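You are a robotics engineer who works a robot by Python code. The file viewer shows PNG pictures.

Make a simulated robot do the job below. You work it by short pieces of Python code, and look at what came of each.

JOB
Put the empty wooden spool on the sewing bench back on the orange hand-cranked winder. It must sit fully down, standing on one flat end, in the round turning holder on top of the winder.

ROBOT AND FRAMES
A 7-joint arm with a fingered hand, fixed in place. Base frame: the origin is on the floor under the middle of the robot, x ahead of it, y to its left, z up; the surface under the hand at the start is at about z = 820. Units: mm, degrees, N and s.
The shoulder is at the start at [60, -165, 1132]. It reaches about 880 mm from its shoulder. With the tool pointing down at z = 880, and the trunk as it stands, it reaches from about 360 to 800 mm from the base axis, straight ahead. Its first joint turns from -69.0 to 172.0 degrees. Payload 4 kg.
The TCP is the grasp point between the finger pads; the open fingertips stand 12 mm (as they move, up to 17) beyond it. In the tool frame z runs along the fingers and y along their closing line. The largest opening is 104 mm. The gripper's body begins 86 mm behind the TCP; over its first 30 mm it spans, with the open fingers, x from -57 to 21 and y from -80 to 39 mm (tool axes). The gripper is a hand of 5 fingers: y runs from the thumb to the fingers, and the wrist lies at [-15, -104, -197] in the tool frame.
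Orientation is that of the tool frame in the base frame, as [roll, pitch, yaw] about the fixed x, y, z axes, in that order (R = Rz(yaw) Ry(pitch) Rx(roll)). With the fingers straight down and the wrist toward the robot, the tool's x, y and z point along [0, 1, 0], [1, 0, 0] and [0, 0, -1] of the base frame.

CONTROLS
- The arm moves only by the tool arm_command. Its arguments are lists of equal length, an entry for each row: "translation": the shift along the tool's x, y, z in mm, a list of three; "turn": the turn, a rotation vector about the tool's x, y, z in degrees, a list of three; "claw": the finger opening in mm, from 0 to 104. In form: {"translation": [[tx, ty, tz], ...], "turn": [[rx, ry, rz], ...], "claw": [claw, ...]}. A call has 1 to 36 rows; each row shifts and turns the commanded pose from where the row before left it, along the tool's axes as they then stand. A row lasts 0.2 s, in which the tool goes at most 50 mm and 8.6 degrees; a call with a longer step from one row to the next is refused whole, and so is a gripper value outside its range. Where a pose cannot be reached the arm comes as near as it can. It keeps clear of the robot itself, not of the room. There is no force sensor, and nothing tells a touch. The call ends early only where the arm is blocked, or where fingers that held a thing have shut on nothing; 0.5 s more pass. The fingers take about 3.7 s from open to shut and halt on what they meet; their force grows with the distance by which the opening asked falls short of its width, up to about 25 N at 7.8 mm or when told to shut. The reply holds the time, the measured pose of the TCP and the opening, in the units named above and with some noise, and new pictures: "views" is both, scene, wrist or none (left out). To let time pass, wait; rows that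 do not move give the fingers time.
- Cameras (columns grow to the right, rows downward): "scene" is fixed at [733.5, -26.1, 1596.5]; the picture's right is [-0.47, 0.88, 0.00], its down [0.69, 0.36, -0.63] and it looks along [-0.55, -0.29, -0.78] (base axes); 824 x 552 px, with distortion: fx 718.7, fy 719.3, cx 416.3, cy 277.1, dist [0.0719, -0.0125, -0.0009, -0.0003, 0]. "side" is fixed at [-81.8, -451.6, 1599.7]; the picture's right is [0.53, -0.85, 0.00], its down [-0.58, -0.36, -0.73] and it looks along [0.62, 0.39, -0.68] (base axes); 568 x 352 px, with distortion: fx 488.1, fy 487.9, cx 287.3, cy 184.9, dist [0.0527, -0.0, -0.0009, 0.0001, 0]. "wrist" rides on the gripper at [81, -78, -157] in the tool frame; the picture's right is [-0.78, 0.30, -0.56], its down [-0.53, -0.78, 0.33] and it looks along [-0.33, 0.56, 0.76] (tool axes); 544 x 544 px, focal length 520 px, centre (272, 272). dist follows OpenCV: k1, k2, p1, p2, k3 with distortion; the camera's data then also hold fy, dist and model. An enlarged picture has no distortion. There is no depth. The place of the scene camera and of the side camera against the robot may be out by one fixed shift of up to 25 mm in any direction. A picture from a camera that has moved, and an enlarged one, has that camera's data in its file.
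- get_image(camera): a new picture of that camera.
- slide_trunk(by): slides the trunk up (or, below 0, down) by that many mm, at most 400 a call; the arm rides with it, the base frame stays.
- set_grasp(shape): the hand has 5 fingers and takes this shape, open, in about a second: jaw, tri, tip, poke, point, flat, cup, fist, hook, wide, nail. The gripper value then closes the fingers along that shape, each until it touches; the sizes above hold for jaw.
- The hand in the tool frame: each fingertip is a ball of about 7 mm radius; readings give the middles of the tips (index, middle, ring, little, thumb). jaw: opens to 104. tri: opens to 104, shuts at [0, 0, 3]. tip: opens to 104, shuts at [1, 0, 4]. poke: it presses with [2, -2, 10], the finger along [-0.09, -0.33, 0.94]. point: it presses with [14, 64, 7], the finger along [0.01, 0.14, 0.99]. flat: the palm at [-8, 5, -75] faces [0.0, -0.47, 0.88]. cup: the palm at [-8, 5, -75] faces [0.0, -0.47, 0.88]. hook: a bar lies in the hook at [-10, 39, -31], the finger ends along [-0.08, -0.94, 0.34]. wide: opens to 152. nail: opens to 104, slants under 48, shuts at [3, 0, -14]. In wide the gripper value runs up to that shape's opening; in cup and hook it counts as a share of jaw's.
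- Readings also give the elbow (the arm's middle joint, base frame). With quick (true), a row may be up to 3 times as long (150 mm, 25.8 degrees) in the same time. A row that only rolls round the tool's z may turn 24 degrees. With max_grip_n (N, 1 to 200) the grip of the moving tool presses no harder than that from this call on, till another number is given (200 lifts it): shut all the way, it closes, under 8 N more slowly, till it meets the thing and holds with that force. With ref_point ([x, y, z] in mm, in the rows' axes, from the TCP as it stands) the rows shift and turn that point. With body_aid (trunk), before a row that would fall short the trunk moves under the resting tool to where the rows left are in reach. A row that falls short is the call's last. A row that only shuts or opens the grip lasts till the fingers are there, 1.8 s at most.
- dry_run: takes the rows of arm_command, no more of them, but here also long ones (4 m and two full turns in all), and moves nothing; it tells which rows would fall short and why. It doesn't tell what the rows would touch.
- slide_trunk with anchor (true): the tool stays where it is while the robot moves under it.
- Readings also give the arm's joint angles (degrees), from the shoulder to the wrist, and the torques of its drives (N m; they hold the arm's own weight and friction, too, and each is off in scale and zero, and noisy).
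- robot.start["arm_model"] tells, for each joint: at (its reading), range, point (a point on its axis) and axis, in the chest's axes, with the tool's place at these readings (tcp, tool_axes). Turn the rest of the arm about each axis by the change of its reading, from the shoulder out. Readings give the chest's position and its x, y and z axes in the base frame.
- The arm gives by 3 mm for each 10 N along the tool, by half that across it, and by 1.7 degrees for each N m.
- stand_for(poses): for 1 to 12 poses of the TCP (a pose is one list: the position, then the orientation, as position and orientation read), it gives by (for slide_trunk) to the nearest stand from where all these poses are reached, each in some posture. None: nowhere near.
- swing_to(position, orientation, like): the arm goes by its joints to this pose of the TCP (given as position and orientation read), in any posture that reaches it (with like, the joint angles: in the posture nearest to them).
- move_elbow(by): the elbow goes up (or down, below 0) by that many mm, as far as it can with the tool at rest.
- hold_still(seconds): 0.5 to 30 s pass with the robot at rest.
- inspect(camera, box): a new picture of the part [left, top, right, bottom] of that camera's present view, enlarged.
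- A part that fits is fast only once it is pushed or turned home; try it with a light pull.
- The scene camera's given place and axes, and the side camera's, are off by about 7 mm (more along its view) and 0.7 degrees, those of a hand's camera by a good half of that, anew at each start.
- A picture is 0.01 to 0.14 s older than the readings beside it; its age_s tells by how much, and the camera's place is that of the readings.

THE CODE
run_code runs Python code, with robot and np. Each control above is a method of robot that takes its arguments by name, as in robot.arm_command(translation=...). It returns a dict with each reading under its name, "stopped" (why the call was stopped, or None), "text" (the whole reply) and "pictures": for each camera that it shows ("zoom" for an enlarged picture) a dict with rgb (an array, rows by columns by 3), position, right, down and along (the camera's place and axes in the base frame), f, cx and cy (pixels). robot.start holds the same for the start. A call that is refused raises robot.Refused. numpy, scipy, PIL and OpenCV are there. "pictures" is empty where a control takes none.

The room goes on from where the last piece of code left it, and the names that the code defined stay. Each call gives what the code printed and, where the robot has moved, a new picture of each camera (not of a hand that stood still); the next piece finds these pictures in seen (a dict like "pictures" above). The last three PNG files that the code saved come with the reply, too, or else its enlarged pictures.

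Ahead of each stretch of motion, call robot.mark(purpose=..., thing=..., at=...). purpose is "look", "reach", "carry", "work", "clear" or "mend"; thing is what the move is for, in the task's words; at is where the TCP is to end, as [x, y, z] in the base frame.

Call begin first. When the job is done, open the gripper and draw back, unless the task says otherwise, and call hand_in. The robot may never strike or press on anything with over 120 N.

Request:
begin()

```text
The code runs in /workdir/runs/start0.
time: 0.0
position: [302.6, -425.1, 1194.7]
orientation: [-179.9, 0.1, 90.1]
grip_width: 103.4
shape: jaw
fingertips: [[6.5, 58.0, 2.5], [-11.9, 58.6, 4.0], [-28.3, 59.3, -0.1], [-43.1, 57.4, -19.3], [0.6, -58.8, 2.2]]
joint angles: [61.8, 119.2, -23.6, 112.4, 115.8, -83.9, 8.6]
joint torques: [0.11, 6.3, 5.45, -3.13, -0.09, 0.83, 0.04]
elbow: [-69.1, -464.2, 1222.3]
trunk travel left (down, up): [-627.0, 283.0]
chest position: [-0.0, -3.7, 1132.1]
chest axes: [[1.0, 0.0, -0.0001], [0.0, 1.0, 0.0039], [0.0001, -0.0039, 1.0]]
at 0 s; pictures: scene, wrist, side
```

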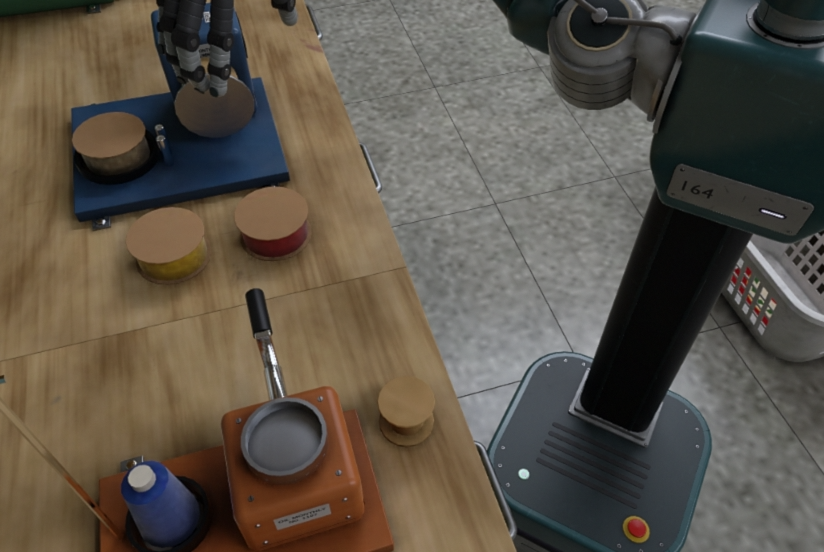

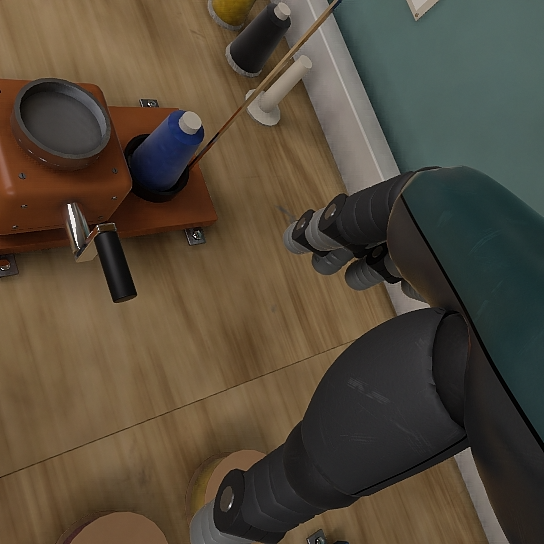

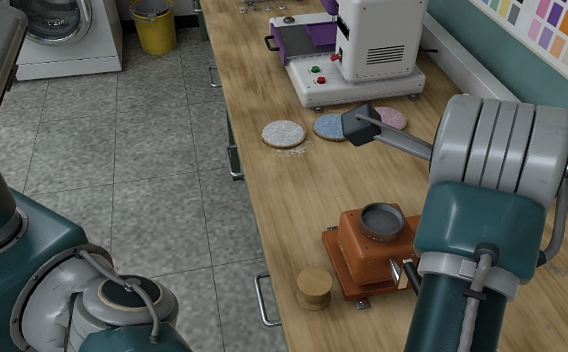

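```python
import json
print({k:v for k,v in robot.start.items() if k not in('pictures','text')})
for k,p in robot.start['pictures'].items():
    print(k,{a:(b if a!='rgb' else b.shape) for a,b in p.items()})
from PIL import Image
def save(r,name):
    p=r['pictures']['zoom'] if 'zoom' in r['pictures'] else list(r['pictures'].values())[0]
    Image.fromarray(p['rgb']).save(name)
    print(name,{a:(b if a!='rgb' else b.shape) for a,b in p.items()})
    return p
z1=save(robot.inspect(camera='scene',box=[350,355,470,465]),'z1.png')
z2=save(robot.inspect(camera='scene',box=[220,380,350,500]),'z2.png')
z3=save(robot.inspect(camera='side',box=[275,250,355,325]),'z3.png')
```

```text
{'stopped': None, 'time': 0.0, 'position': [302.6, -425.1, 1194.7], 'orientation': [-179.9, 0.1, 90.1], 'grip_width': 103.4, 'shape': 'jaw', 'fingertips': [[6.5, 58.0, 2.5], [-11.9, 58.6, 4.0], [-28.3, 59.3, -0.1], [-43.1, 57.4, -19.3], [0.6, -58.8, 2.2]], 'joint angles': [61.8, 119.2, -23.6, 112.4, 115.8, -83.9, 8.6], 'joint torques': [0.11, 6.3, 5.45, -3.13, -0.09, 0.83, 0.04], 'elbow': [-69.1, -464.2, 1222.3], 'trunk travel left (down, up)': [-627.0, 283.0], 'chest position': [-0.0, -3.7, 1132.1], 'chest axes': [[1.0, 0.0, -0.0001], [0.0, 1.0, 0.0039], [0.0001, -0.0039, 1.0]], 'arm_model': {'at': [61.79, 119.22, -23.59, 112.41, 115.83, -83.88, 8.64], 'range': [[-66.0, 170.0], [-23.0, 147.0], [-147.0, 147.0], [2.0, 144.0], [-164.0, 164.0], [-115.0, 115.0], [-172.0, 172.0]], 'point': [[59.9, -90.5, 0.3], [59.9, -160.5, 0.5], [16.0, -249.5, 24.4], [-71.5, -460.8, 93.0], [13.1, -462.6, 154.0], [197.8, -429.1, 264.0], [230.9, -429.4, 220.1]], 'axis': [[0.0, -1.0, 0.0039], [-0.4726, -0.0035, -0.8813], [-0.4302, -0.8718, 0.2341], [-0.5157, 0.4502, 0.7289], [0.849, 0.1542, 0.5054], [0.1211, -0.9878, 0.098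], [0.602, -0.0054, -0.7985]], 'slides': [False, False, False, False, False, False, False], 'tcp': [302.3, -415.5, 66.7], 'tool_axes': [[-0.0011, 1.0, -0.0076], [1.0, 0.0011, 0.0002], [0.0002, -0.0076, -1.0]]}}
scene {'position': array([ 733.5,  -26.1, 1596.5]), 'right': array([-0.4675,  0.884 ,  0.    ]), 'down': array([ 0.6882,  0.3639, -0.6276]), 'along': array([-0.5548, -0.2934, -0.7785]), 'f': 718.7, 'cx': 416.3, 'cy': 277.1, 'fy': 719.3, 'dist': array([ 0.0719, -0.0125, -0.0009, -0.0003,  0.    ]), 'model': 'radial', 'age_s': 0.113, 'rgb': (552, 824, 3)}
wrist {'position': array([ 223.6, -344.1, 1354. ]), 'right': array([ 0.2971, -0.7762,  0.5561]), 'down': array([-0.7763, -0.5355, -0.3327]), 'along': array([ 0.556 , -0.3329, -0.7616]), 'f': 520.4, 'cx': 272.0, 'cy': 272.0, 'age_s': 0.116, 'rgb': (544, 544, 3)}
side {'position': array([ -81.8, -451.6, 1599.7]), 'right': array([ 0.5264, -0.8502,  0.    ]), 'down': array([-0.579 , -0.3585, -0.7323]), 'along': array([ 0.6226,  0.3855, -0.681 ]), 'f': 488.1, 'cx': 287.3, 'cy': 184.9, 'fy': 487.9, 'dist': array([ 0.0527, -0.    , -0.0009,  0.0001,  0.    ]), 'model': 'radial', 'age_s': 0.1, 'rgb': (352, 568, 3)}
z1.png {'position': array([ 733.5,  -26.1, 1596.5]), 'right': array([-0.4675,  0.884 ,  0.    ]), 'down': array([ 0.6882,  0.3639, -0.6276]), 'along': array([-0.5548, -0.2934, -0.7785]), 'f': 3614.3, 'cx': 443.4, 'cy': -391.0, 'age_s': 0.113, 'rgb': (549, 824, 3)}
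z2.png {'position': array([ 733.5,  -26.1, 1596.5]), 'right': array([-0.4675,  0.884 ,  0.    ]), 'down': array([ 0.6882,  0.3639, -0.6276]), 'along': array([-0.5548, -0.2934, -0.7785]), 'f': 3315.7, 'cx': 1013.5, 'cy': -471.6, 'age_s': 0.113, 'rgb': (549, 824, 3)}
z3.png {'position': array([ -81.8, -451.6, 1599.7]), 'right': array([ 0.5264, -0.8502,  0.    ]), 'down': array([-0.579 , -0.3585, -0.7323]), 'along': array([ 0.6226,  0.3855, -0.681 ]), 'f': 2294.8, 'cx': 153.8, 'cy': -305.7, 'age_s': 0.1, 'rgb': (351, 568, 3)}
at 0 s; pictures: z1.png, z2.png, z3.png
```

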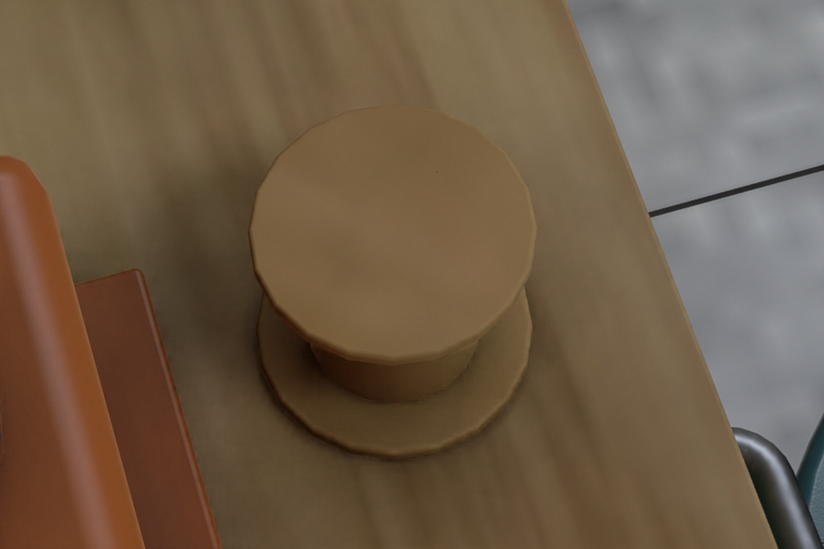

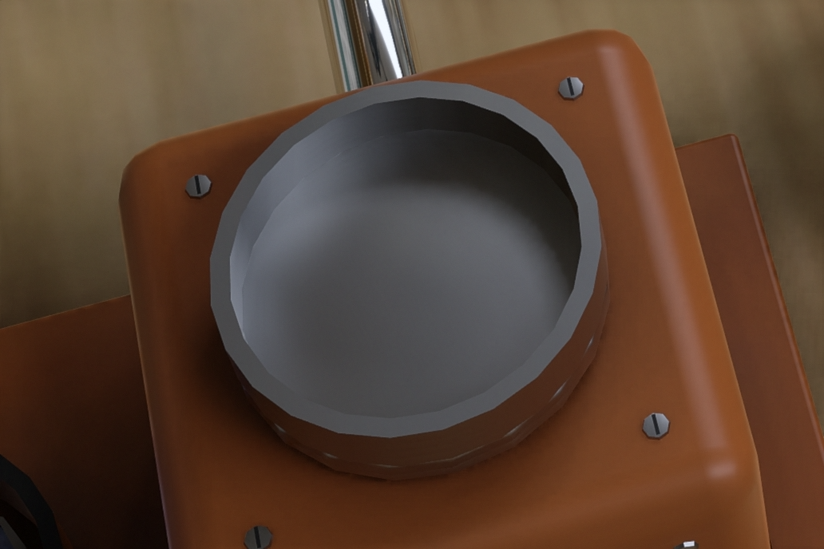

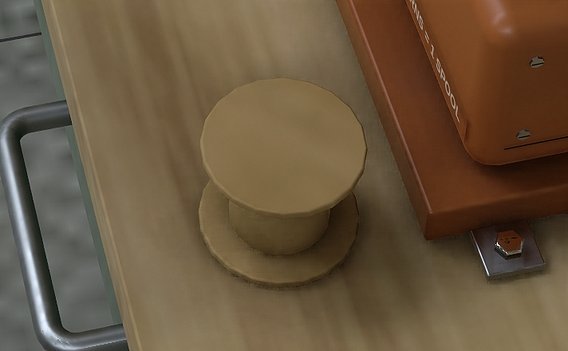

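```python
z4=save(robot.inspect(camera='side',box=[345,190,425,255]),'z4.png')
z5=save(robot.inspect(camera='wrist',box=[0,60,130,190]),'z5.png')
z6=save(robot.inspect(camera='scene',box=[200,440,420,552]),'z6.png')
```

```text
z4.png {'position': array([ -81.8, -451.6, 1599.7]), 'right': array([ 0.5264, -0.8502,  0.    ]), 'down': array([-0.579 , -0.3585, -0.7323]), 'along': array([ 0.6226,  0.3855, -0.681 ]), 'f': 2639.1, 'cx': -242.6, 'cy': -27.8, 'age_s': 0.1, 'rgb': (351, 568, 3)}
z5.png {'position': array([ 223.6, -344.1, 1354. ]), 'right': array([ 0.2971, -0.7762,  0.5561]), 'down': array([-0.7763, -0.5355, -0.3327]), 'along': array([ 0.556 , -0.3329, -0.7616]), 'f': 2177.8, 'cx': 1138.2, 'cy': 887.1, 'age_s': 0.116, 'rgb': (544, 544, 3)}
z6.png {'position': array([ 733.5,  -26.1, 1596.5]), 'right': array([-0.4675,  0.884 ,  0.    ]), 'down': array([ 0.6882,  0.3639, -0.6276]), 'along': array([-0.5548, -0.2934, -0.7785]), 'f': 2717.7, 'cx': 810.0, 'cy': -491.0, 'age_s': 0.113, 'rgb': (549, 824, 3)}
at 0 s; pictures: z4.png, z5.png, z6.png
```

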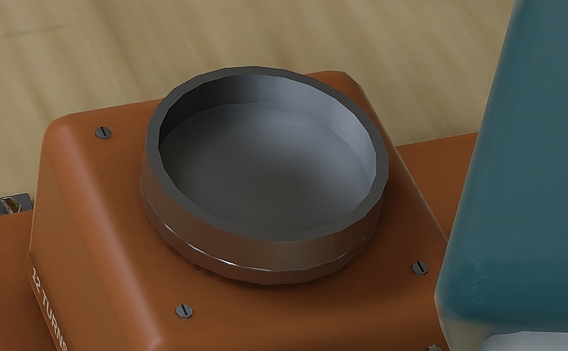

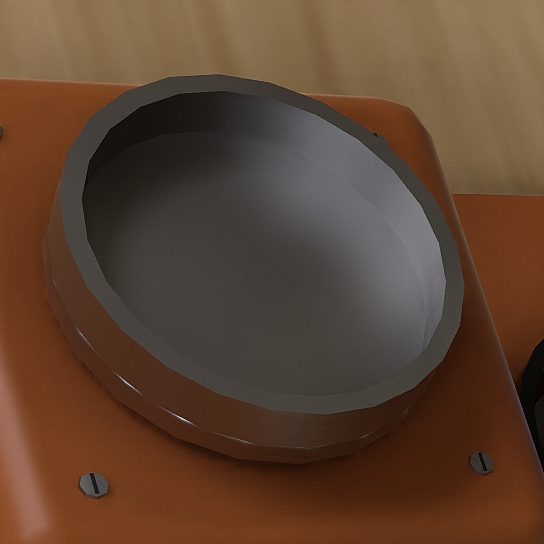

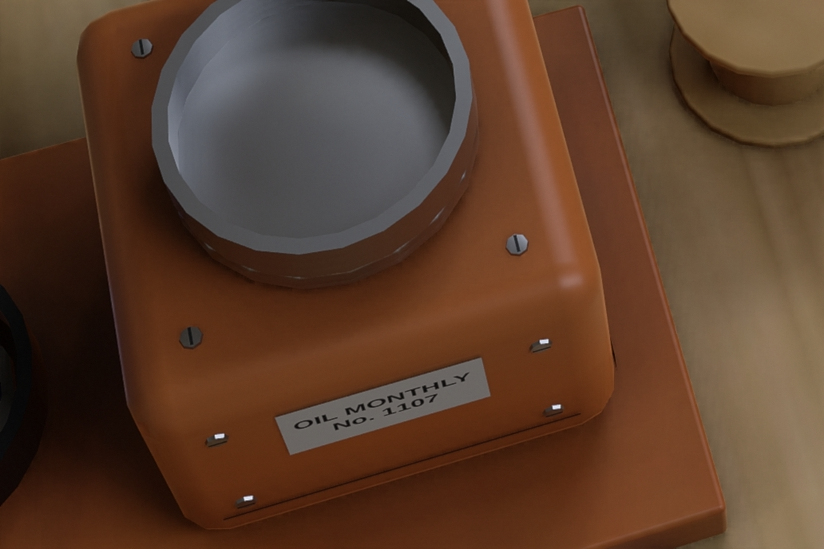

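```python
from scipy.optimize import least_squares
from scipy.spatial.transform import Rotation as Rot
import cv2
def ray(p,u,v):
    if 'dist' in p:
        K=np.array([[p['f'],0,p['cx']],[0,p.get('fy',p['f']),p['cy']],[0,0,1]])
        x,y=cv2.undistortPoints(np.array([[[u,v]]],float),K,np.array(p['dist']))[0,0]
    else:
        x=(u-p['cx'])/p['f']; y=(v-p['cy'])/p['f']
    d=p['along']+x*p['right']+y*p['down']
    return p['position'],d/np.linalg.norm(d)
def onz(p,u,v,z):
    o,d=ray(p,u,v); return o+d*(z-o[2])/d[2]
def proj(p,X):
    X=np.atleast_2d(X)-p['position']
    c=np.stack([X@p['right'],X@p['down'],X@p['along']],1)
    if 'dist' in p:
        K=np.array([[p['f'],0,p['cx']],[0,p.get('fy',p['f']),p['cy']],[0,0,1]])
        return cv2.projectPoints(c,np.zeros(3),np.zeros(3),K,np.array(p['dist']))[0][:,0]
    return np.stack([p['cx']+p['f']*c[:,0]/c[:,2],p['cy']+p['f']*c[:,1]/c[:,2]],1)
def tri(obs):
    A=np.zeros((3,3));b=np.zeros(3)
    rs=[ray(*o) for o in obs]
    for o,d in rs:
        M=np.eye(3)-np.outer(d,d);A+=M;b+=M@o
    X=np.linalg.solve(A,b)
    return X,[round(float(np.linalg.norm(np.cross(X-o,d))),1) for o,d in rs]
def circ(p,pts,z):
    P=np.array([onz(p,u,v,z)[:2] for u,v in pts])
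    s=least_squares(lambda q:np.linalg.norm(P-q[:2],axis=1)-q[2],[*P.mean(0),30])
    return s.x.round(1),np.abs(s.fun).max().round(2)
sp1=[(250,232),(256,192),(277,158),(310,128),(352,110),(395,104),(438,111),(478,129),(508,157),(529,190),(537,230),(531,270),(511,306),(479,336),(440,356),(393,363),(347,358),(306,338),(274,309),(254,272)]
sp3=[(201,143),(205,120),(219,100),(241,85),(270,78),(300,80),(329,91),(352,110),(365,133),(367,158),(358,182),(338,202),(311,214),(281,217),(250,210),(223,192),(206,168)]
h2=[(211,254),(224,206),(248,166),(283,132),(325,105),(372,87),(420,81),(468,85),(513,99),(552,123),(581,160),(597,205),(602,252),(593,300),(570,345),(534,384),(490,414),(440,432),(388,437),(335,432),(290,416),(252,386),(225,346),(212,301)]
h4=[(146,139),(149,120),(160,100),(178,84),(202,73),(230,67),(259,66),(290,71),(320,82),(346,97),(368,116),(383,139),(389,162),(387,185),(376,206),(357,224),(331,236),(302,241),(270,240),(237,233),(207,221),(181,203),(161,184),(149,161)]
h5=[(59,195),(68,153),(91,118),(126,92),(169,77),(217,74),(266,82),(314,98),(358,122),(398,153),(431,191),(455,236),(464,282),(460,327),(442,365),(411,394),(369,409),(320,415),(267,408),(213,391),(161,362),(119,326),(85,284),(65,239)]
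for z in (850,860,870,880,890):
    print('spool',z,circ(z1,sp1,z),circ(z3,sp3,z))
for z in (930,940,950,960,970,980):
    print('hold',z,circ(z2,h2,z),circ(z4,h4,z),circ(z5,h5,z))
print(tri([(z2,571,88),(z4,184,311),(z5,94,485)]))
print(tri([(z2,198,186),(z4,420,268),(z5,481,463)]))
print(tri([(z2,656,425),(z4,103,132)]))
```

```text
spool 850 (array([ 371.5, -230.9,   33.8]), np.float64(0.58)) (array([ 407.7, -209. ,   33.2]), np.float64(0.5))
spool 860 (array([ 376.4, -228.2,   33.3]), np.float64(0.57)) (array([ 401.1, -212.2,   32.8]), np.float64(0.5))
spool 870 (array([ 381.2, -225.5,   32.9]), np.float64(0.56)) (array([ 394.6, -215.5,   32.3]), np.float64(0.49))
spool 880 (array([ 386.1, -222.7,   32.4]), np.float64(0.56)) (array([ 388.1, -218.7,   31.9]), np.float64(0.48))
spool 890 (array([ 390.9, -220. ,   32. ]), np.float64(0.55)) (array([ 381.6, -222. ,   31.4]), np.float64(0.48))
hold 930 (array([ 501.4, -299.5,   43. ]), np.float64(0.56)) (array([ 546.3, -270.9,   41.7]), np.float64(0.87)) (array([ 543.9, -279.8,   42.6]), np.float64(0.46))
hold 940 (array([ 504.8, -295.4,   42.3]), np.float64(0.55)) (array([ 536.9, -273.6,   41.1]), np.float64(0.85)) (array([ 536.4, -281.3,   41.6]), np.float64(0.45))
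hold 950 (array([ 508.3, -291.3,   41.7]), np.float64(0.54)) (array([ 527.5, -276.3,   40.5]), np.float64(0.84)) (array([ 528.8, -282.9,   40.6]), np.float64(0.44))
hold 960 (array([ 511.8, -287.2,   41.1]), np.float64(0.53)) (array([ 518.1, -279. ,   39.8]), np.float64(0.83)) (array([ 521.3, -284.4,   39.6]), np.float64(0.42))
hold 970 (array([ 515.3, -283.1,   40.4]), np.float64(0.52)) (array([ 508.8, -281.7,   39.2]), np.float64(0.81)) (array([ 513.7, -285.9,   38.6]), np.float64(0.41))
hold 980 (array([ 518.8, -279. ,   39.8]), np.float64(0.52)) (array([ 499.4, -284.4,   38.6]), np.float64(0.8)) (array([ 506.1, -287.4,   37.6]), np.float64(0.4))
(array([ 456.39355319, -283.4189925 ,  945.00194847]), [0.4, 3.8, 3.4])
(array([ 513.90566121, -340.6842088 ,  944.70473935]), [2.0, 3.7, 1.8])
(array([ 513.42912998, -224.54538333,  943.12302419]), [1.7, 1.7])
at 0 s; pictures: none, as the robot has not moved
```

```python
def pose(r):
    return np.array(r['position'],float),Rot.from_euler('xyz',r['orientation'],degrees=True).as_matrix()
p0,R0=pose(robot.start)
tips=np.array(robot.start['fingertips'])@R0.T+p0
print(tips)
def overlay(p,pts,name,rad=None,scale=1):
    im=cv2.resize(p['rgb'].copy(),None,fx=scale,fy=scale,interpolation=cv2.INTER_CUBIC)
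    im=(255*(im/255.)**0.7).astype(np.uint8)
    for X,uv in zip(pts,proj(p,pts)):
        r=1 if rad is None else rad*p['f']/((X-p['position'])@p['along'])*scale
        cv2.circle(im,(int(uv[0]*scale*16),int(uv[1]*scale*16)),int(r*16),(255,0,0),1,cv2.LINE_AA,4)
    Image.fromarray(im).save(name)
z7=robot.inspect(camera='scene',box=[150,0,310,110])['pictures']['zoom']
z8=robot.inspect(camera='wrist',box=[270,170,430,330])['pictures']['zoom']
overlay(z7,tips,'a.png',7)
overlay(z8,tips,'b.png',7)
overlay(robot.start['pictures']['wrist'],tips,'c.png',7,2)
```

```text
[[ 360.58412331 -418.50333851 1192.08743409]
 [ 361.21362206 -436.90485965 1190.61850551]
 [ 361.94938662 -453.29642178 1194.74589467]
 [ 360.10867499 -468.06611834 1213.97498317]
 [ 243.79529859 -424.60629428 1192.60158466]]
at 0 s; pictures: a.png, b.png, c.png
```

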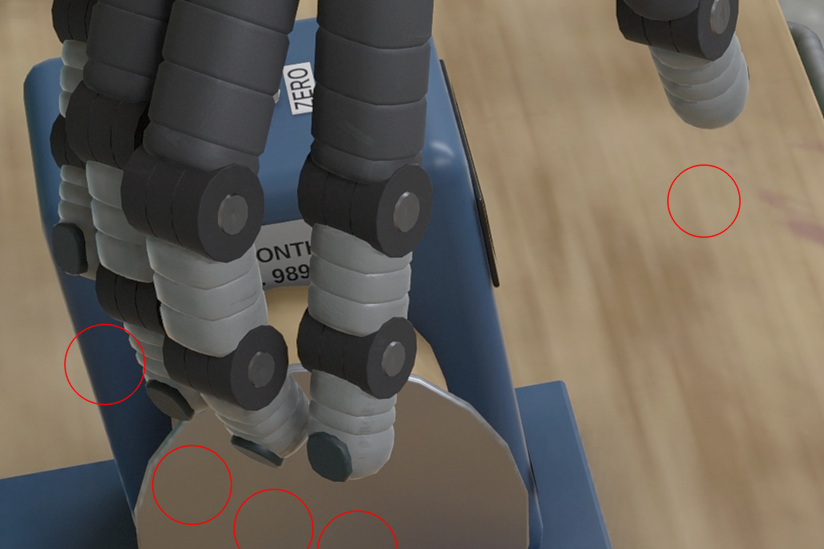

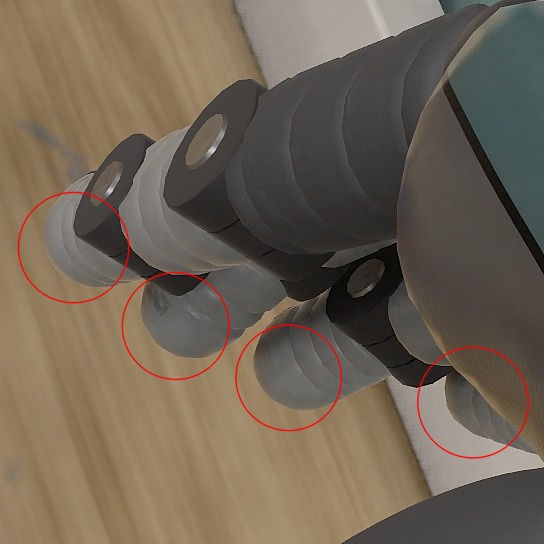

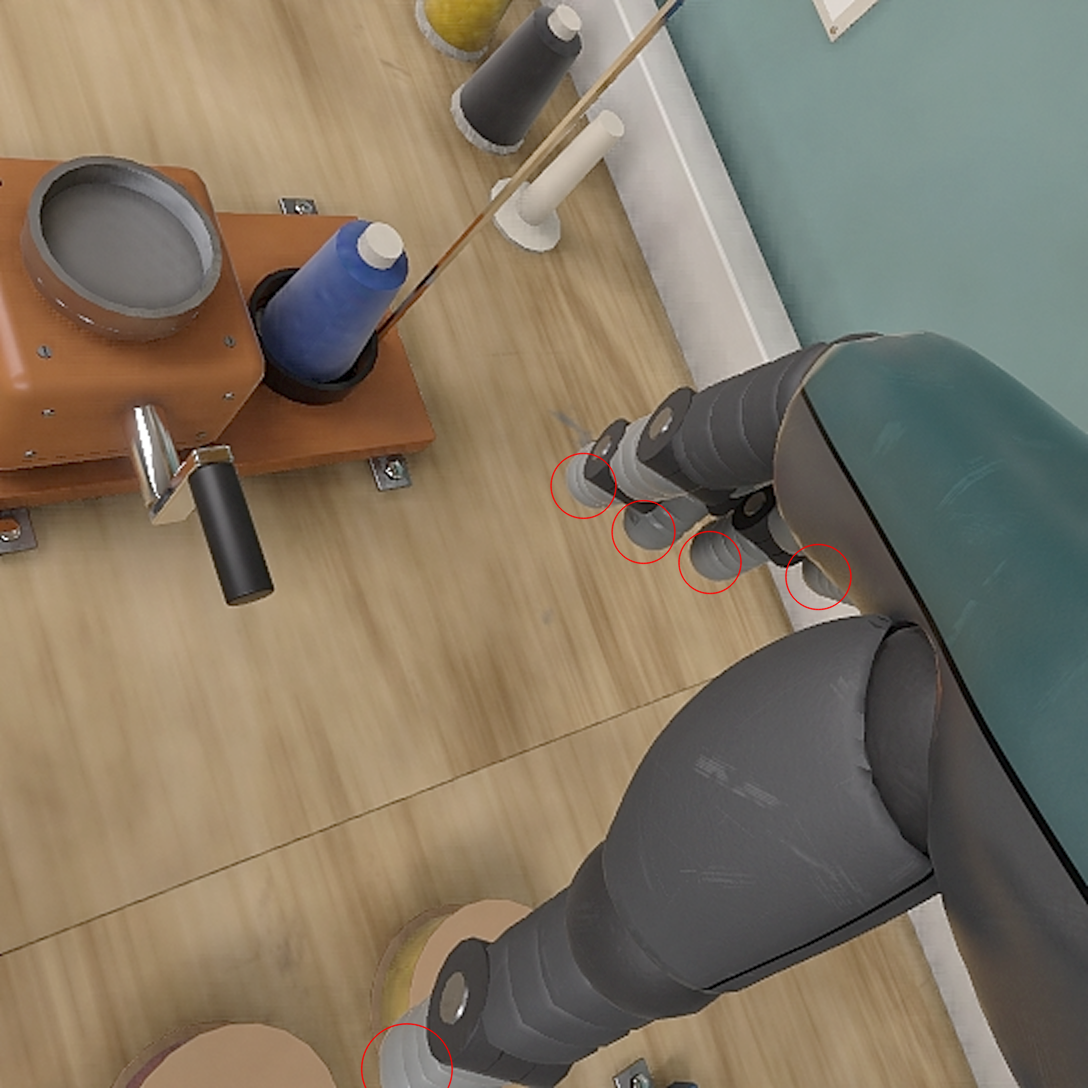

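```python
S=robot.start['pictures']
def tag(p,kind,R=None):
    p['kind']=kind; p['R']=R; return p
for p in (z1,z2,z6,z7,S['scene']): tag(p,'scene')
for p in (z3,z4,S['side']): tag(p,'side')
for p in (z5,z8,S['wrist']): tag(p,'wrist')
def corr(p,q):
    i={'scene':3,'side':9,'wrist':15}[p['kind']]
    A=np.stack([p['right'],p['down'],p['along']],1)
    o=p['position']+A@q[i:i+3]+(q[:3] if p['kind']!='wrist' else 0)
    A2=A@Rot.from_rotvec(q[i+3:i+6],degrees=True).as_matrix()
    d=dict(p); d.update(position=o,right=A2[:,0],down=A2[:,1],along=A2[:,2]); return d
sig=np.array([14]*3+([3.5,3.5,6]+[.4]*3)*2+[2,2,3.5]+[.25]*3)
circles={'spool':([395,-218,868,32],[(z1,sp1),(z3,sp3)]),'hold':([525,-280,952,40],[(z2,h2),(z4,h4),(z5,h5)])}
points={'s1':[(z2,571,88),(z4,184,311),(z5,94,485)],'s2':[(z2,198,186),(z4,420,268),(z5,481,463)],'s3':[(z2,656,425),(z4,103,132)],
 'cone':[(S['scene'],141.5,476.5),(S['wrist'],191,122)],
 'bolt':[(z3,510,243),(S['wrist'],5,266)]}
known=[(z7,352,437,tips[0],2.),(z7,711,93,tips[4],2.),(z8,94,240,tips[0],1.5),(z8,190,312,tips[1],1.5),(z8,301,364,tips[2],1.5)]
def ba(verbose=True):
    x0=np.concatenate([np.zeros(21)]+[c[0] for c in circles.values()]+[tri(o)[0] for o in points.values()])
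    def res(x):
        q=x[:21]; r=[q/sig]; k=21
        for n,(c0,obs) in circles.items():
            c=x[k:k+4];k+=4
            for p,pts in obs:
                pc=corr(p,q); P=np.array([onz(pc,u,v,c[2])[:2] for u,v in pts])
                r.append((np.linalg.norm(P-c[:2],axis=1)-c[3])/(0.2*np.sqrt(len(pts))))
        for n,obs in points.items():
            X=x[k:k+3];k+=3
            for p,u,v in obs:
                pc=corr(p,q); r.append((proj(pc,X)[0]-[u,v])*((X-pc['position'])@pc['along'])/p['f']/0.6)
        for p,u,v,X,s in known:
            pc=corr(p,q); r.append((proj(pc,X)[0]-[u,v])*((X-pc['position'])@pc['along'])/p['f']/s)
        return np.concatenate(r)
    s=least_squares(res,x0); sd=np.sqrt(np.diag(np.linalg.inv(s.jac.T@s.jac)))
    out={};k=21
    for n in circles: out[n]=s.x[k:k+4]; print(n,s.x[k:k+4].round(1),sd[k:k+4].round(1));k+=4
    for n in points: out[n]=s.x[k:k+3]; print(n,s.x[k:k+3].round(1));k+=3
    print('q',s.x[:21].round(2),'cost',round(s.cost,1),'known res',s.fun[-2*len(known):].round(1))
    return s.x[:21],out
q,G=ba()
# bottom flange (top edge), core, holder's inner rim and floor
b1=[(258,330),(263,364),(281,400),(312,429),(351,449),(396,456),(440,449),(479,427),(510,397),(528,360),(533,324)]
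b3=[(199,215),(203,238),(217,259),(241,276),(270,284),(300,282),(328,272),(348,253),(358,230),(358,208)]
for z in (815,820,825,830,835): print('bot',z,circ(corr(z1,q),b1,z),circ(corr(z3,q),b3,z))
i5=[(82,200),(90,163),(110,131),(141,107),(178,94),(221,91),(264,98),(307,113),(347,134),(383,162),(414,197),(435,236),(445,277),(441,317),(425,350),(398,376),(360,392),(317,397),(270,391),(222,374),(176,349),(136,317),(105,280),(87,241)]
print('inner',circ(corr(z5,q),i5,G['hold'][2]))
f5=[(103,165),(130,146),(166,134),(208,131),(251,137),(293,151),(331,172),(366,200),(395,233),(416,270),(426,310)]
for z in (925,930,935,940): print('floor',z,circ(corr(z5,q),f5,z))
```

```text
spool [ 395.7 -221.4  869.8   31.9] [1.9 2.1 3.6 0.3]
hold [ 521.6 -282.2  955.3   39.9] [2.3 1.7 2.8 0.3]
s1 [ 463.8 -282.3  931.8]
s2 [ 521.6 -340.   932.1]
s3 [ 521.5 -224.6  932.2]
cone [ 612.5 -373.6  951.3]
bolt [ 425.9 -306.6  834.4]
q [  3.02  -1.11 -14.71  -0.8    1.6    5.26  -0.22  -0.04  -0.12  -0.65
  -1.12  -2.83   0.27   0.2   -0.43  -1.43   0.94  -0.99  -0.09  -0.14
   0.06] cost 8.2 known res [ 0.3  0.3 -0.  -0.2 -0.5 -0.2 -0.   0.3  0.1  0.3]
bot 815 (array([ 391.4, -223.6,   31.9]), np.float64(0.31)) (array([ 401.4, -218.6,   32. ]), np.float64(0.4))
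bot 820 (array([ 393.7, -222.3,   31.7]), np.float64(0.31)) (array([ 398.3, -220.2,   31.8]), np.float64(0.4))
bot 825 (array([ 395.9, -221. ,   31.5]), np.float64(0.31)) (array([ 395.2, -221.7,   31.6]), np.float64(0.39))
bot 830 (array([ 398.2, -219.7,   31.3]), np.float64(0.31)) (array([ 392.1, -223.2,   31.4]), np.float64(0.39))
bot 835 (array([ 400.4, -218.5,   31.1]), np.float64(0.3)) (array([ 388.9, -224.7,   31.2]), np.float64(0.39))
inner (array([ 521.5, -282.1,   35.7]), np.float64(0.58))
floor 925 (array([ 533.3, -279.7,   37.3]), np.float64(0.17))
floor 930 (array([ 529.6, -280.5,   36.8]), np.float64(0.17))
floor 935 (array([ 526. , -281.2,   36.4]), np.float64(0.16))
floor 940 (array([ 522.4, -282. ,   36. ]), np.float64(0.16))
at 0 s; pictures: none, as the robot has not moved
```

```python
from scipy.spatial.transform import Slerp
def RY(yaw): return Rot.from_euler('xyz',[180,0,yaw],degrees=True).as_matrix()
cmd=[p0.copy(),R0.copy()]
def rows(poses,claws,start=None):
    p,R=start or cmd; T=[];U=[]
    for p2,R2 in poses:
        T.append((R.T@(np.array(p2)-p)).round(3).tolist()); U.append(Rot.from_matrix(R.T@R2).as_rotvec(degrees=True).round(4).tolist()); p,R=np.array(p2),R2
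    if np.isscalar(claws): claws=[claws]*len(T)
    return dict(translation=T,turn=U,claw=[float(c) for c in claws])
def bez(ctrl,Ra,Rb,n):
    ctrl=np.array(ctrl,float); t=np.linspace(0,1,400)
    from math import comb
    m=len(ctrl)-1
    C=sum(comb(m,i)*((1-t)**(m-i)*t**i)[:,None]*ctrl[i] for i in range(m+1))
    L=np.r_[0,np.cumsum(np.linalg.norm(np.diff(C,axis=0),axis=1))]; L/=L[-1]
    s=np.arange(1,n+1)/n; s=s*s*(3-2*s)
    sl=Slerp([0,1],Rot.from_matrix([Ra,Rb]))
    return [(np.array([np.interp(a,L,C[:,k]) for k in range(3)]),sl(min(a,1)).as_matrix()) for a in s]
Rg=RY(140)
pre=np.array([394.5,-220.5,925])
P1=bez([p0,[385,-235,1080],pre],R0,Rg,13)
P2=bez([pre,pre-[0,0,58]],Rg,Rg,3)
P3=bez([pre-[0,0,58],[394,-220,1060],[420,-235,1050],[521,-282,1030]],Rg,Rg,10)
P4=bez([[521,-282,1030],[521,-282,985]],Rg,Rg,3)
rr=rows(P1+P2+P3+P4,90)
print([round(np.linalg.norm(t)) for t in rr['translation']])
print(robot.dry_run(**rr)['text'])
# winder body and crank
sc=corr(S['scene'],q);wr=corr(S['wrist'],q);sd_=corr(S['side'],q)
print('crank end',tri([(sc,255,292),(wr,125,298)]))
print('body corner',onz(corr(z2,q),640,45,925),onz(corr(z2,q),755,460,925))
```

```text
[6, 17, 26, 33, 38, 41, 42, 41, 38, 33, 26, 17, 6, 15, 28, 15, 8, 22, 32, 39, 42, 41, 38, 32, 22, 8, 12, 22, 12]
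every row is in reach
fingertips at the last pose, as now bent (base frame): [[554.0, -232.0, 984.0], [568.0, -242.0, 983.0], [581.0, -253.0, 987.0], [591.0, -265.0, 1006.0], [483.0, -326.0, 985.0]]
crank end (array([ 401.29309904, -401.01888151,  964.06426831]), [0.1, 0.1])
body corner [ 444.59332289 -277.37284915  925.        ] [ 516.02596975 -204.91823903  925.        ]
at 0 s; pictures: scene, wrist, side
```

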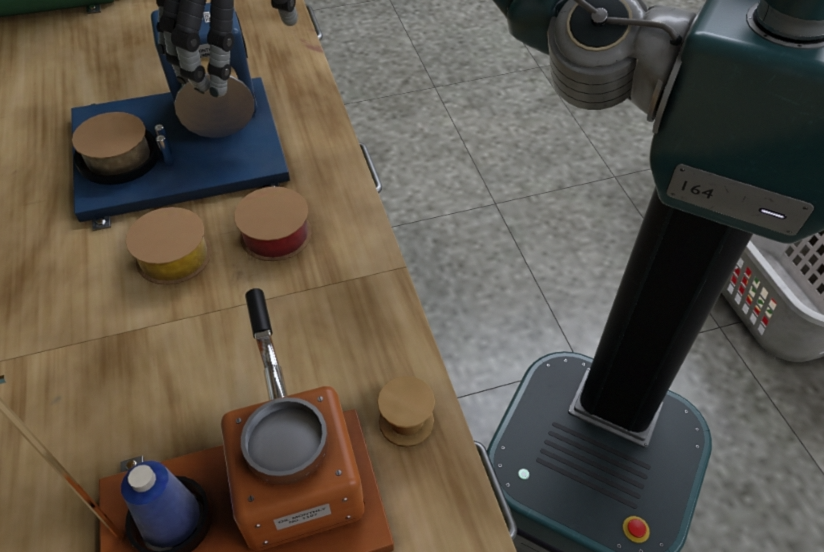

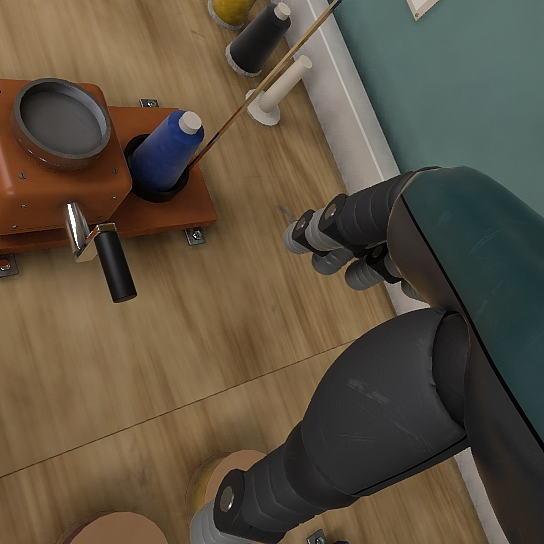

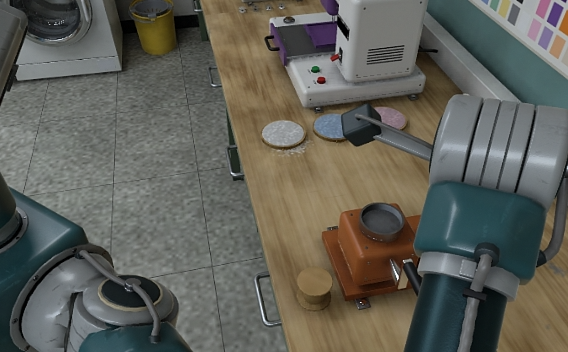

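```python
def go(poses,claws,**kw):
    r=robot.arm_command(**rows(poses,claws),**kw)
    cmd[0],cmd[1]=np.array(poses[-1][0]),poses[-1][1]
    print(r['text']); print('stopped',r['stopped'],'cmd',cmd[0].round(1))
    return r
robot.mark(purpose='reach',thing='empty wooden spool',at=[394.5,-220.5,867])
r=robot.set_grasp(shape='tri'); print(r['text'])
r1=go(P1,list(np.linspace(104,88,len(P1))),views='none')
```

```text
time: 0.9
position: [303.0, -425.1, 1194.3]
orientation: [-179.9, 0.0, 90.1]
grip_width: 102.1
shape: tri
fingertips: [[8.1, 57.9, 2.4], [-9.6, 59.2, 4.0], [-25.0, -7.0, -50.1], [-36.3, -9.3, -55.6], [0.6, -58.8, 2.2]]
joint angles: [61.8, 119.2, -23.7, 112.4, 115.8, -83.8, 8.7]
joint torques: [-0.03, 6.12, 5.59, -3.27, -0.09, 0.76, 0.03]
elbow: [-69.1, -464.2, 1222.3]
trunk travel left (down, up): [-627.0, 283.0]
chest position: [-0.0, -3.7, 1132.1]
chest axes: [[1.0, 0.0, 0.0], [0.0, 1.0, 0.004], [0.0, -0.004, 1.0]]
time: 4.5
position: [396.0, -219.4, 925.6]
orientation: [-180.0, -0.2, 140.1]
grip_width: 85.7
shape: tri
fingertips: [[8.2, 51.1, 3.4], [-8.7, 51.3, 3.9], [-24.3, -7.1, -54.8], [-36.1, -8.2, -61.0], [0.0, -52.4, 3.1]]
joint angles: [43.2, 88.0, -44.0, 130.7, 94.4, -53.9, -10.0]
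joint torques: [7.8, 7.58, 6.55, 0.46, 0.04, 0.65, 0.09]
elbow: [89.3, -503.1, 1125.0]
joints allow a turn about the tool's z of: [40.0, -190.0]
trunk travel left (down, up): [-627.0, 283.0]
chest position: [1.1, -3.9, 1132.5]
chest axes: [[1.0, 0.0, -0.0012], [0.0, 1.0, 0.0036], [0.0012, -0.0036, 1.0]]
stopped None cmd [ 394.5 -220.5  925. ]
at 4 s; pictures: scene, wrist, side
```

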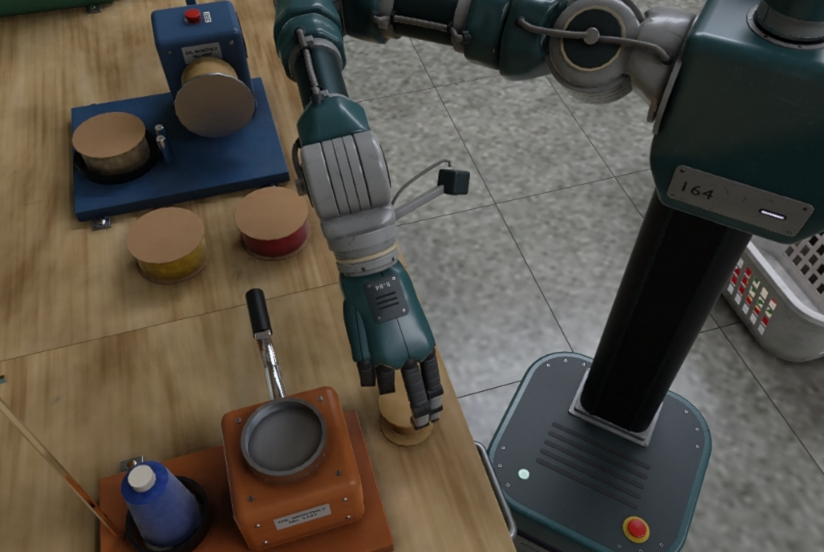

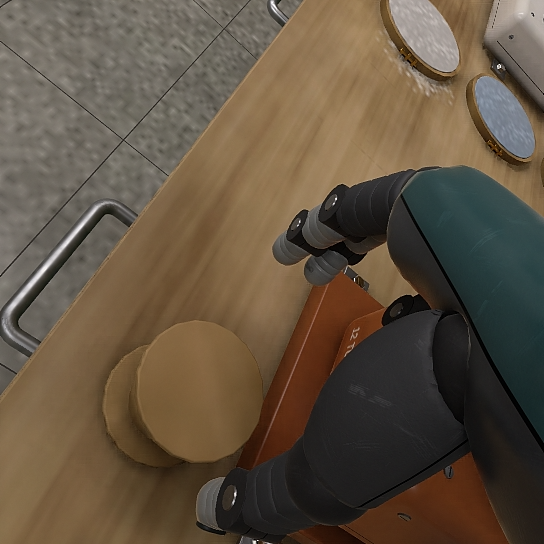

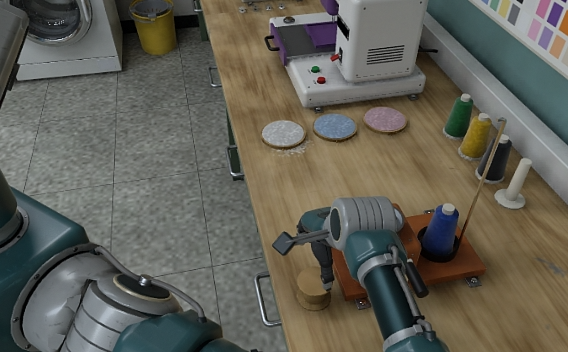

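```python
p1,R1=pose(r1); tips1=np.array(r1['fingertips'])@R1.T+p1
w1=tag(robot.inspect(camera='wrist',box=[90,300,280,490])['pictures']['zoom'],'wrist')
w1f=tag(seen['wrist'],'wrist')
s1=tag(robot.inspect(camera='scene',box=[360,365,460,455])['pictures']['zoom'],'scene')
d1=tag(robot.inspect(camera='side',box=[285,255,355,315])['pictures']['zoom'],'side')
def ring(c,z=None,r=None,n=36):
    a=np.linspace(0,2*np.pi,n,endpoint=False); r=r or c[3]; z=z or c[2]
    return np.stack([c[0]+r*np.cos(a),c[1]+r*np.sin(a),np.full(n,z)],1)
overlay(corr(w1,q),np.r_[ring(G['spool']),ring(G['spool'],824)],'a.png',None,1.5)
overlay(corr(s1,q),tips1[[0,1,4]],'b.png',7)
overlay(corr(d1,q),tips1[[0,1,4]],'c.png',7,1.5)
print(w1['position'],w1f['position'],p1+R1@[81,-78,-157])
```

```text
[ 282.6 -226.8 1084.7] [ 282.6 -226.8 1084.7] [ 284.24736128 -227.63331333 1082.88178627]
at 4 s; pictures: a.png, b.png, c.png
```

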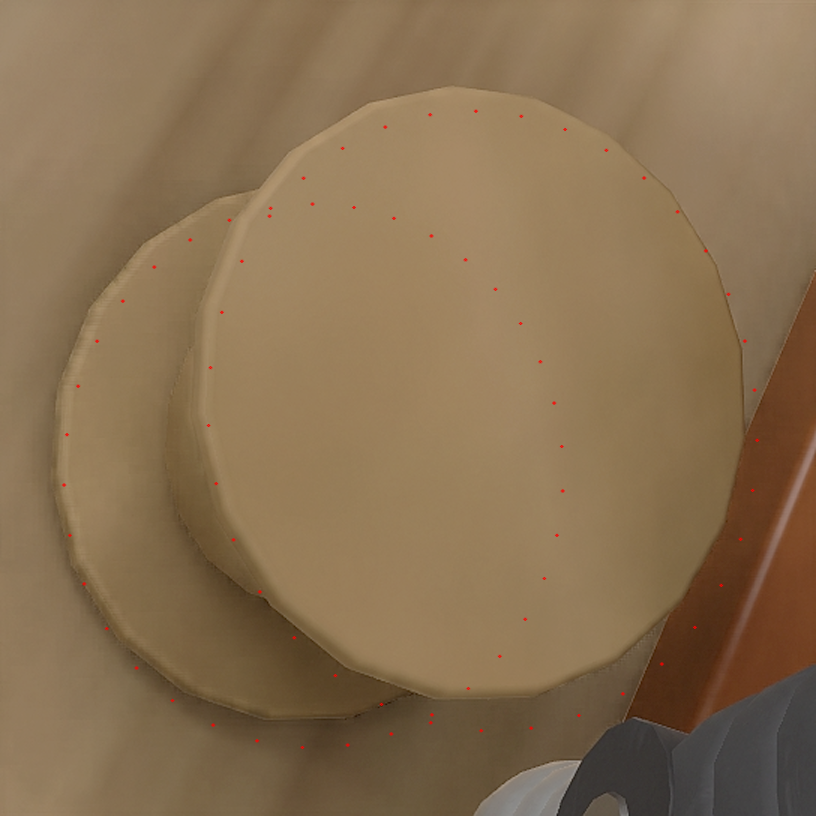

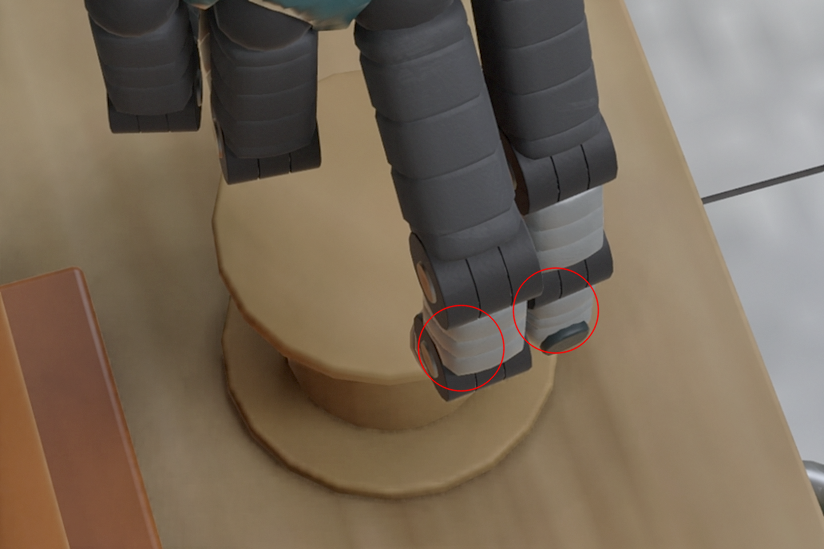

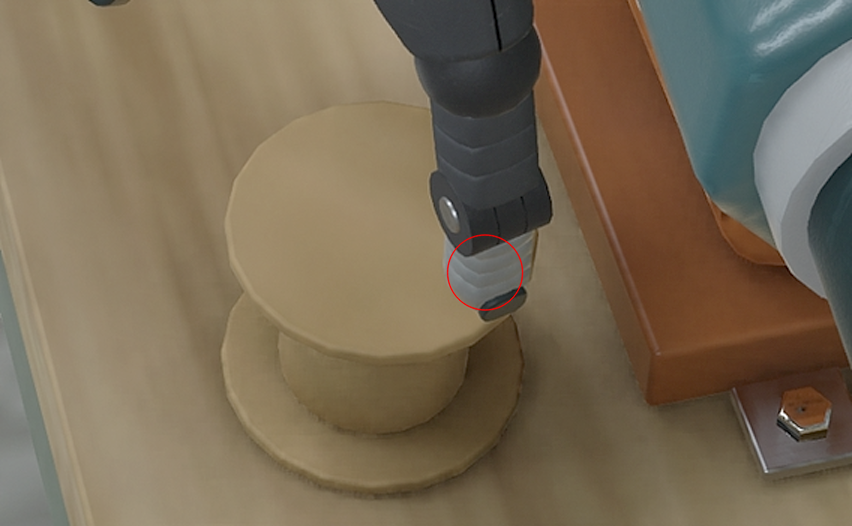

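```python
wsp=[(u/1.5,v/1.5) for u,v in [(452,87),(532,98),(607,133),(672,190),(717,264),(742,349),(744,437),(725,524),(683,601),(619,660),(533,694),(440,695),(350,664),(278,602),(226,520),(203,422),(207,322),(240,226),(294,153),(370,104)]]
wb=[(u/1.5,v/1.5) for u,v in [(220,198),(148,241),(94,308),(62,390),(58,478),(77,564),(122,638),(188,690),(268,715),(352,714)]]
circles['spool'][1].append((w1,wsp))
circles['bot']=([395,-220,824,32],[(z1,b1),(z3,b3),(w1,wb)])
known+= [(s1,560,313,tips1[0],1.5),(d1,489/1.5,278/1.5,tips1[4],1.5),(w1f,288,249,tips1[0],1.5),(w1f,320,270,tips1[1],1.5),(w1f,216,503,tips1[4],1.5)]
q,G=ba()
print('spool in tool',R1.T@(G['spool'][:3]-p1))
w1b=tag(robot.inspect(camera='wrist',box=[170,180,530,544])['pictures']['zoom'],'wrist')
overlay(corr(w1b,q),tips1[[0,1,4]],'a.png',7,1.5)
```

```text
spool [ 394.9 -220.   870.    32. ] [0.8 0.5 1.3 0.2]
hold [ 521.  -281.4  955.3   40. ] [1.1 0.7 1.2 0.2]
bot [ 394.6 -219.8  824.3   31.8] [0.9 0.6 1.6 0.2]
s1 [ 463.1 -281.4  931.7]
s2 [ 521.1 -339.3  931.8]
s3 [ 521.  -223.6  932.3]
cone [ 612.2 -372.9  951.3]
bolt [ 424.4 -305.7  835.1]
q [ 3.270e+00 -2.100e+00 -1.241e+01 -1.070e+00  1.760e+00  5.320e+00
 -3.000e-01  1.400e-01 -2.200e-01 -8.700e-01 -1.240e+00 -3.600e+00
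  2.200e-01  8.000e-02 -2.000e-01 -5.700e-01  2.380e+00 -2.960e+00
  1.000e-02 -2.600e-01  7.000e-02] cost 15.2 known res [ 0.1  0.5 -0.2  0.2 -0.8 -0.8 -0.4 -0.3 -0.3 -0.4 -1.4 -0.2  0.4 -0.7
  0.5  0.5 -0.4  0.5  0.9  0.5]
spool in tool [ 0.27801813 -1.15806711 55.60716278]
at 4 s; pictures: a.png
```

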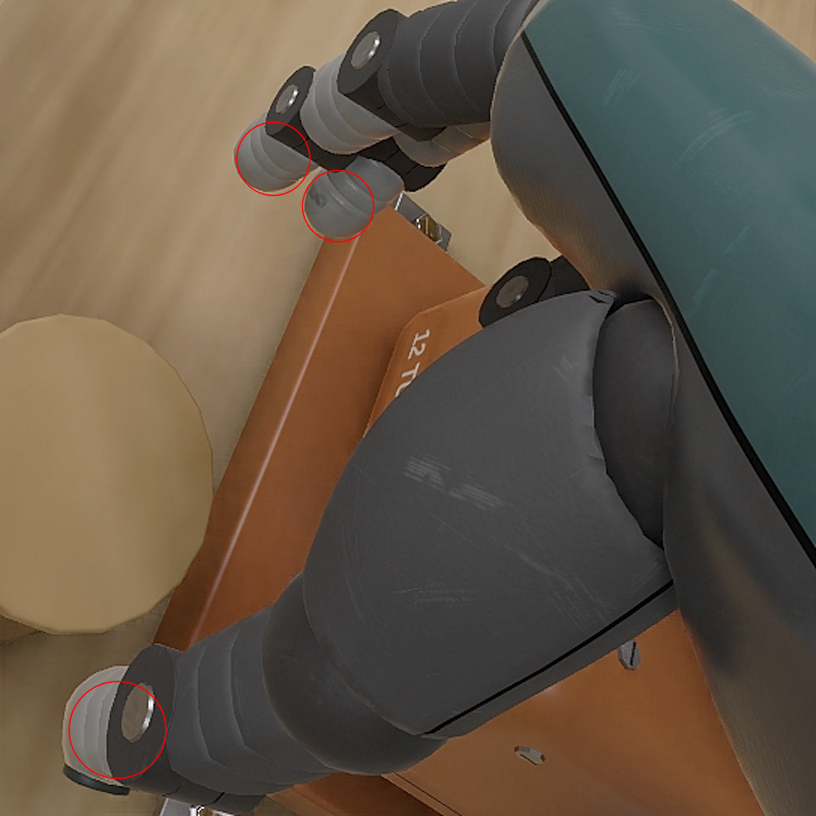

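```python
gp=np.array([394.2,-220.6,868.5])
robot.mark(purpose='reach',thing='empty wooden spool',at=gp.tolist())
P=bez([cmd[0],gp],Rg,Rg,5)
r2=go(P+[P[-1]],[88,85,82,79,79,0],max_grip_n=10,views='none')
p2,R2=pose(r2); tips2=np.array(r2['fingertips'])@R2.T+p2
w2=tag(robot.inspect(camera='wrist',box=[120,240,380,500])['pictures']['zoom'],'wrist')
s2=tag(robot.inspect(camera='scene',box=[360,365,460,455])['pictures']['zoom'],'scene')
d2=tag(robot.inspect(camera='side',box=[285,255,355,315])['pictures']['zoom'],'side')
rg=np.r_[ring(G['spool']),ring(G['bot'])]
overlay(corr(w2,q),rg,'a.png',None,1.5)
overlay(corr(s2,q),rg,'b.png')
overlay(corr(d2,q),rg,'c.png',None,1.5)
```

```text
time: 7.6
position: [394.3, -219.6, 871.4]
orientation: [-180.0, -0.2, 140.1]
grip_width: 57.0
shape: tri
fingertips: [[9.5, 35.0, 3.7], [-8.4, 34.8, 4.3], [-23.6, -6.8, -60.9], [-36.4, -8.1, -67.2], [0.2, -36.7, 3.0]]
joint angles: [37.2, 87.0, -48.9, 129.6, 87.3, -46.2, -10.8]
joint torques: [6.95, 8.74, 6.12, 1.03, 0.13, 0.74, 0.04]
elbow: [88.4, -502.8, 1113.3]
joints allow a turn about the tool's z of: [50.0, -190.0]
trunk travel left (down, up): [-627.0, 283.0]
chest position: [1.1, -3.8, 1132.5]
chest axes: [[1.0, 0.0, -0.0012], [0.0, 1.0, 0.0036], [0.0012, -0.0036, 1.0]]
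stopped None cmd [ 394.2 -220.6  868.5]
at 8 s; pictures: scene, wrist, side, a.png, b.png, c.png
```

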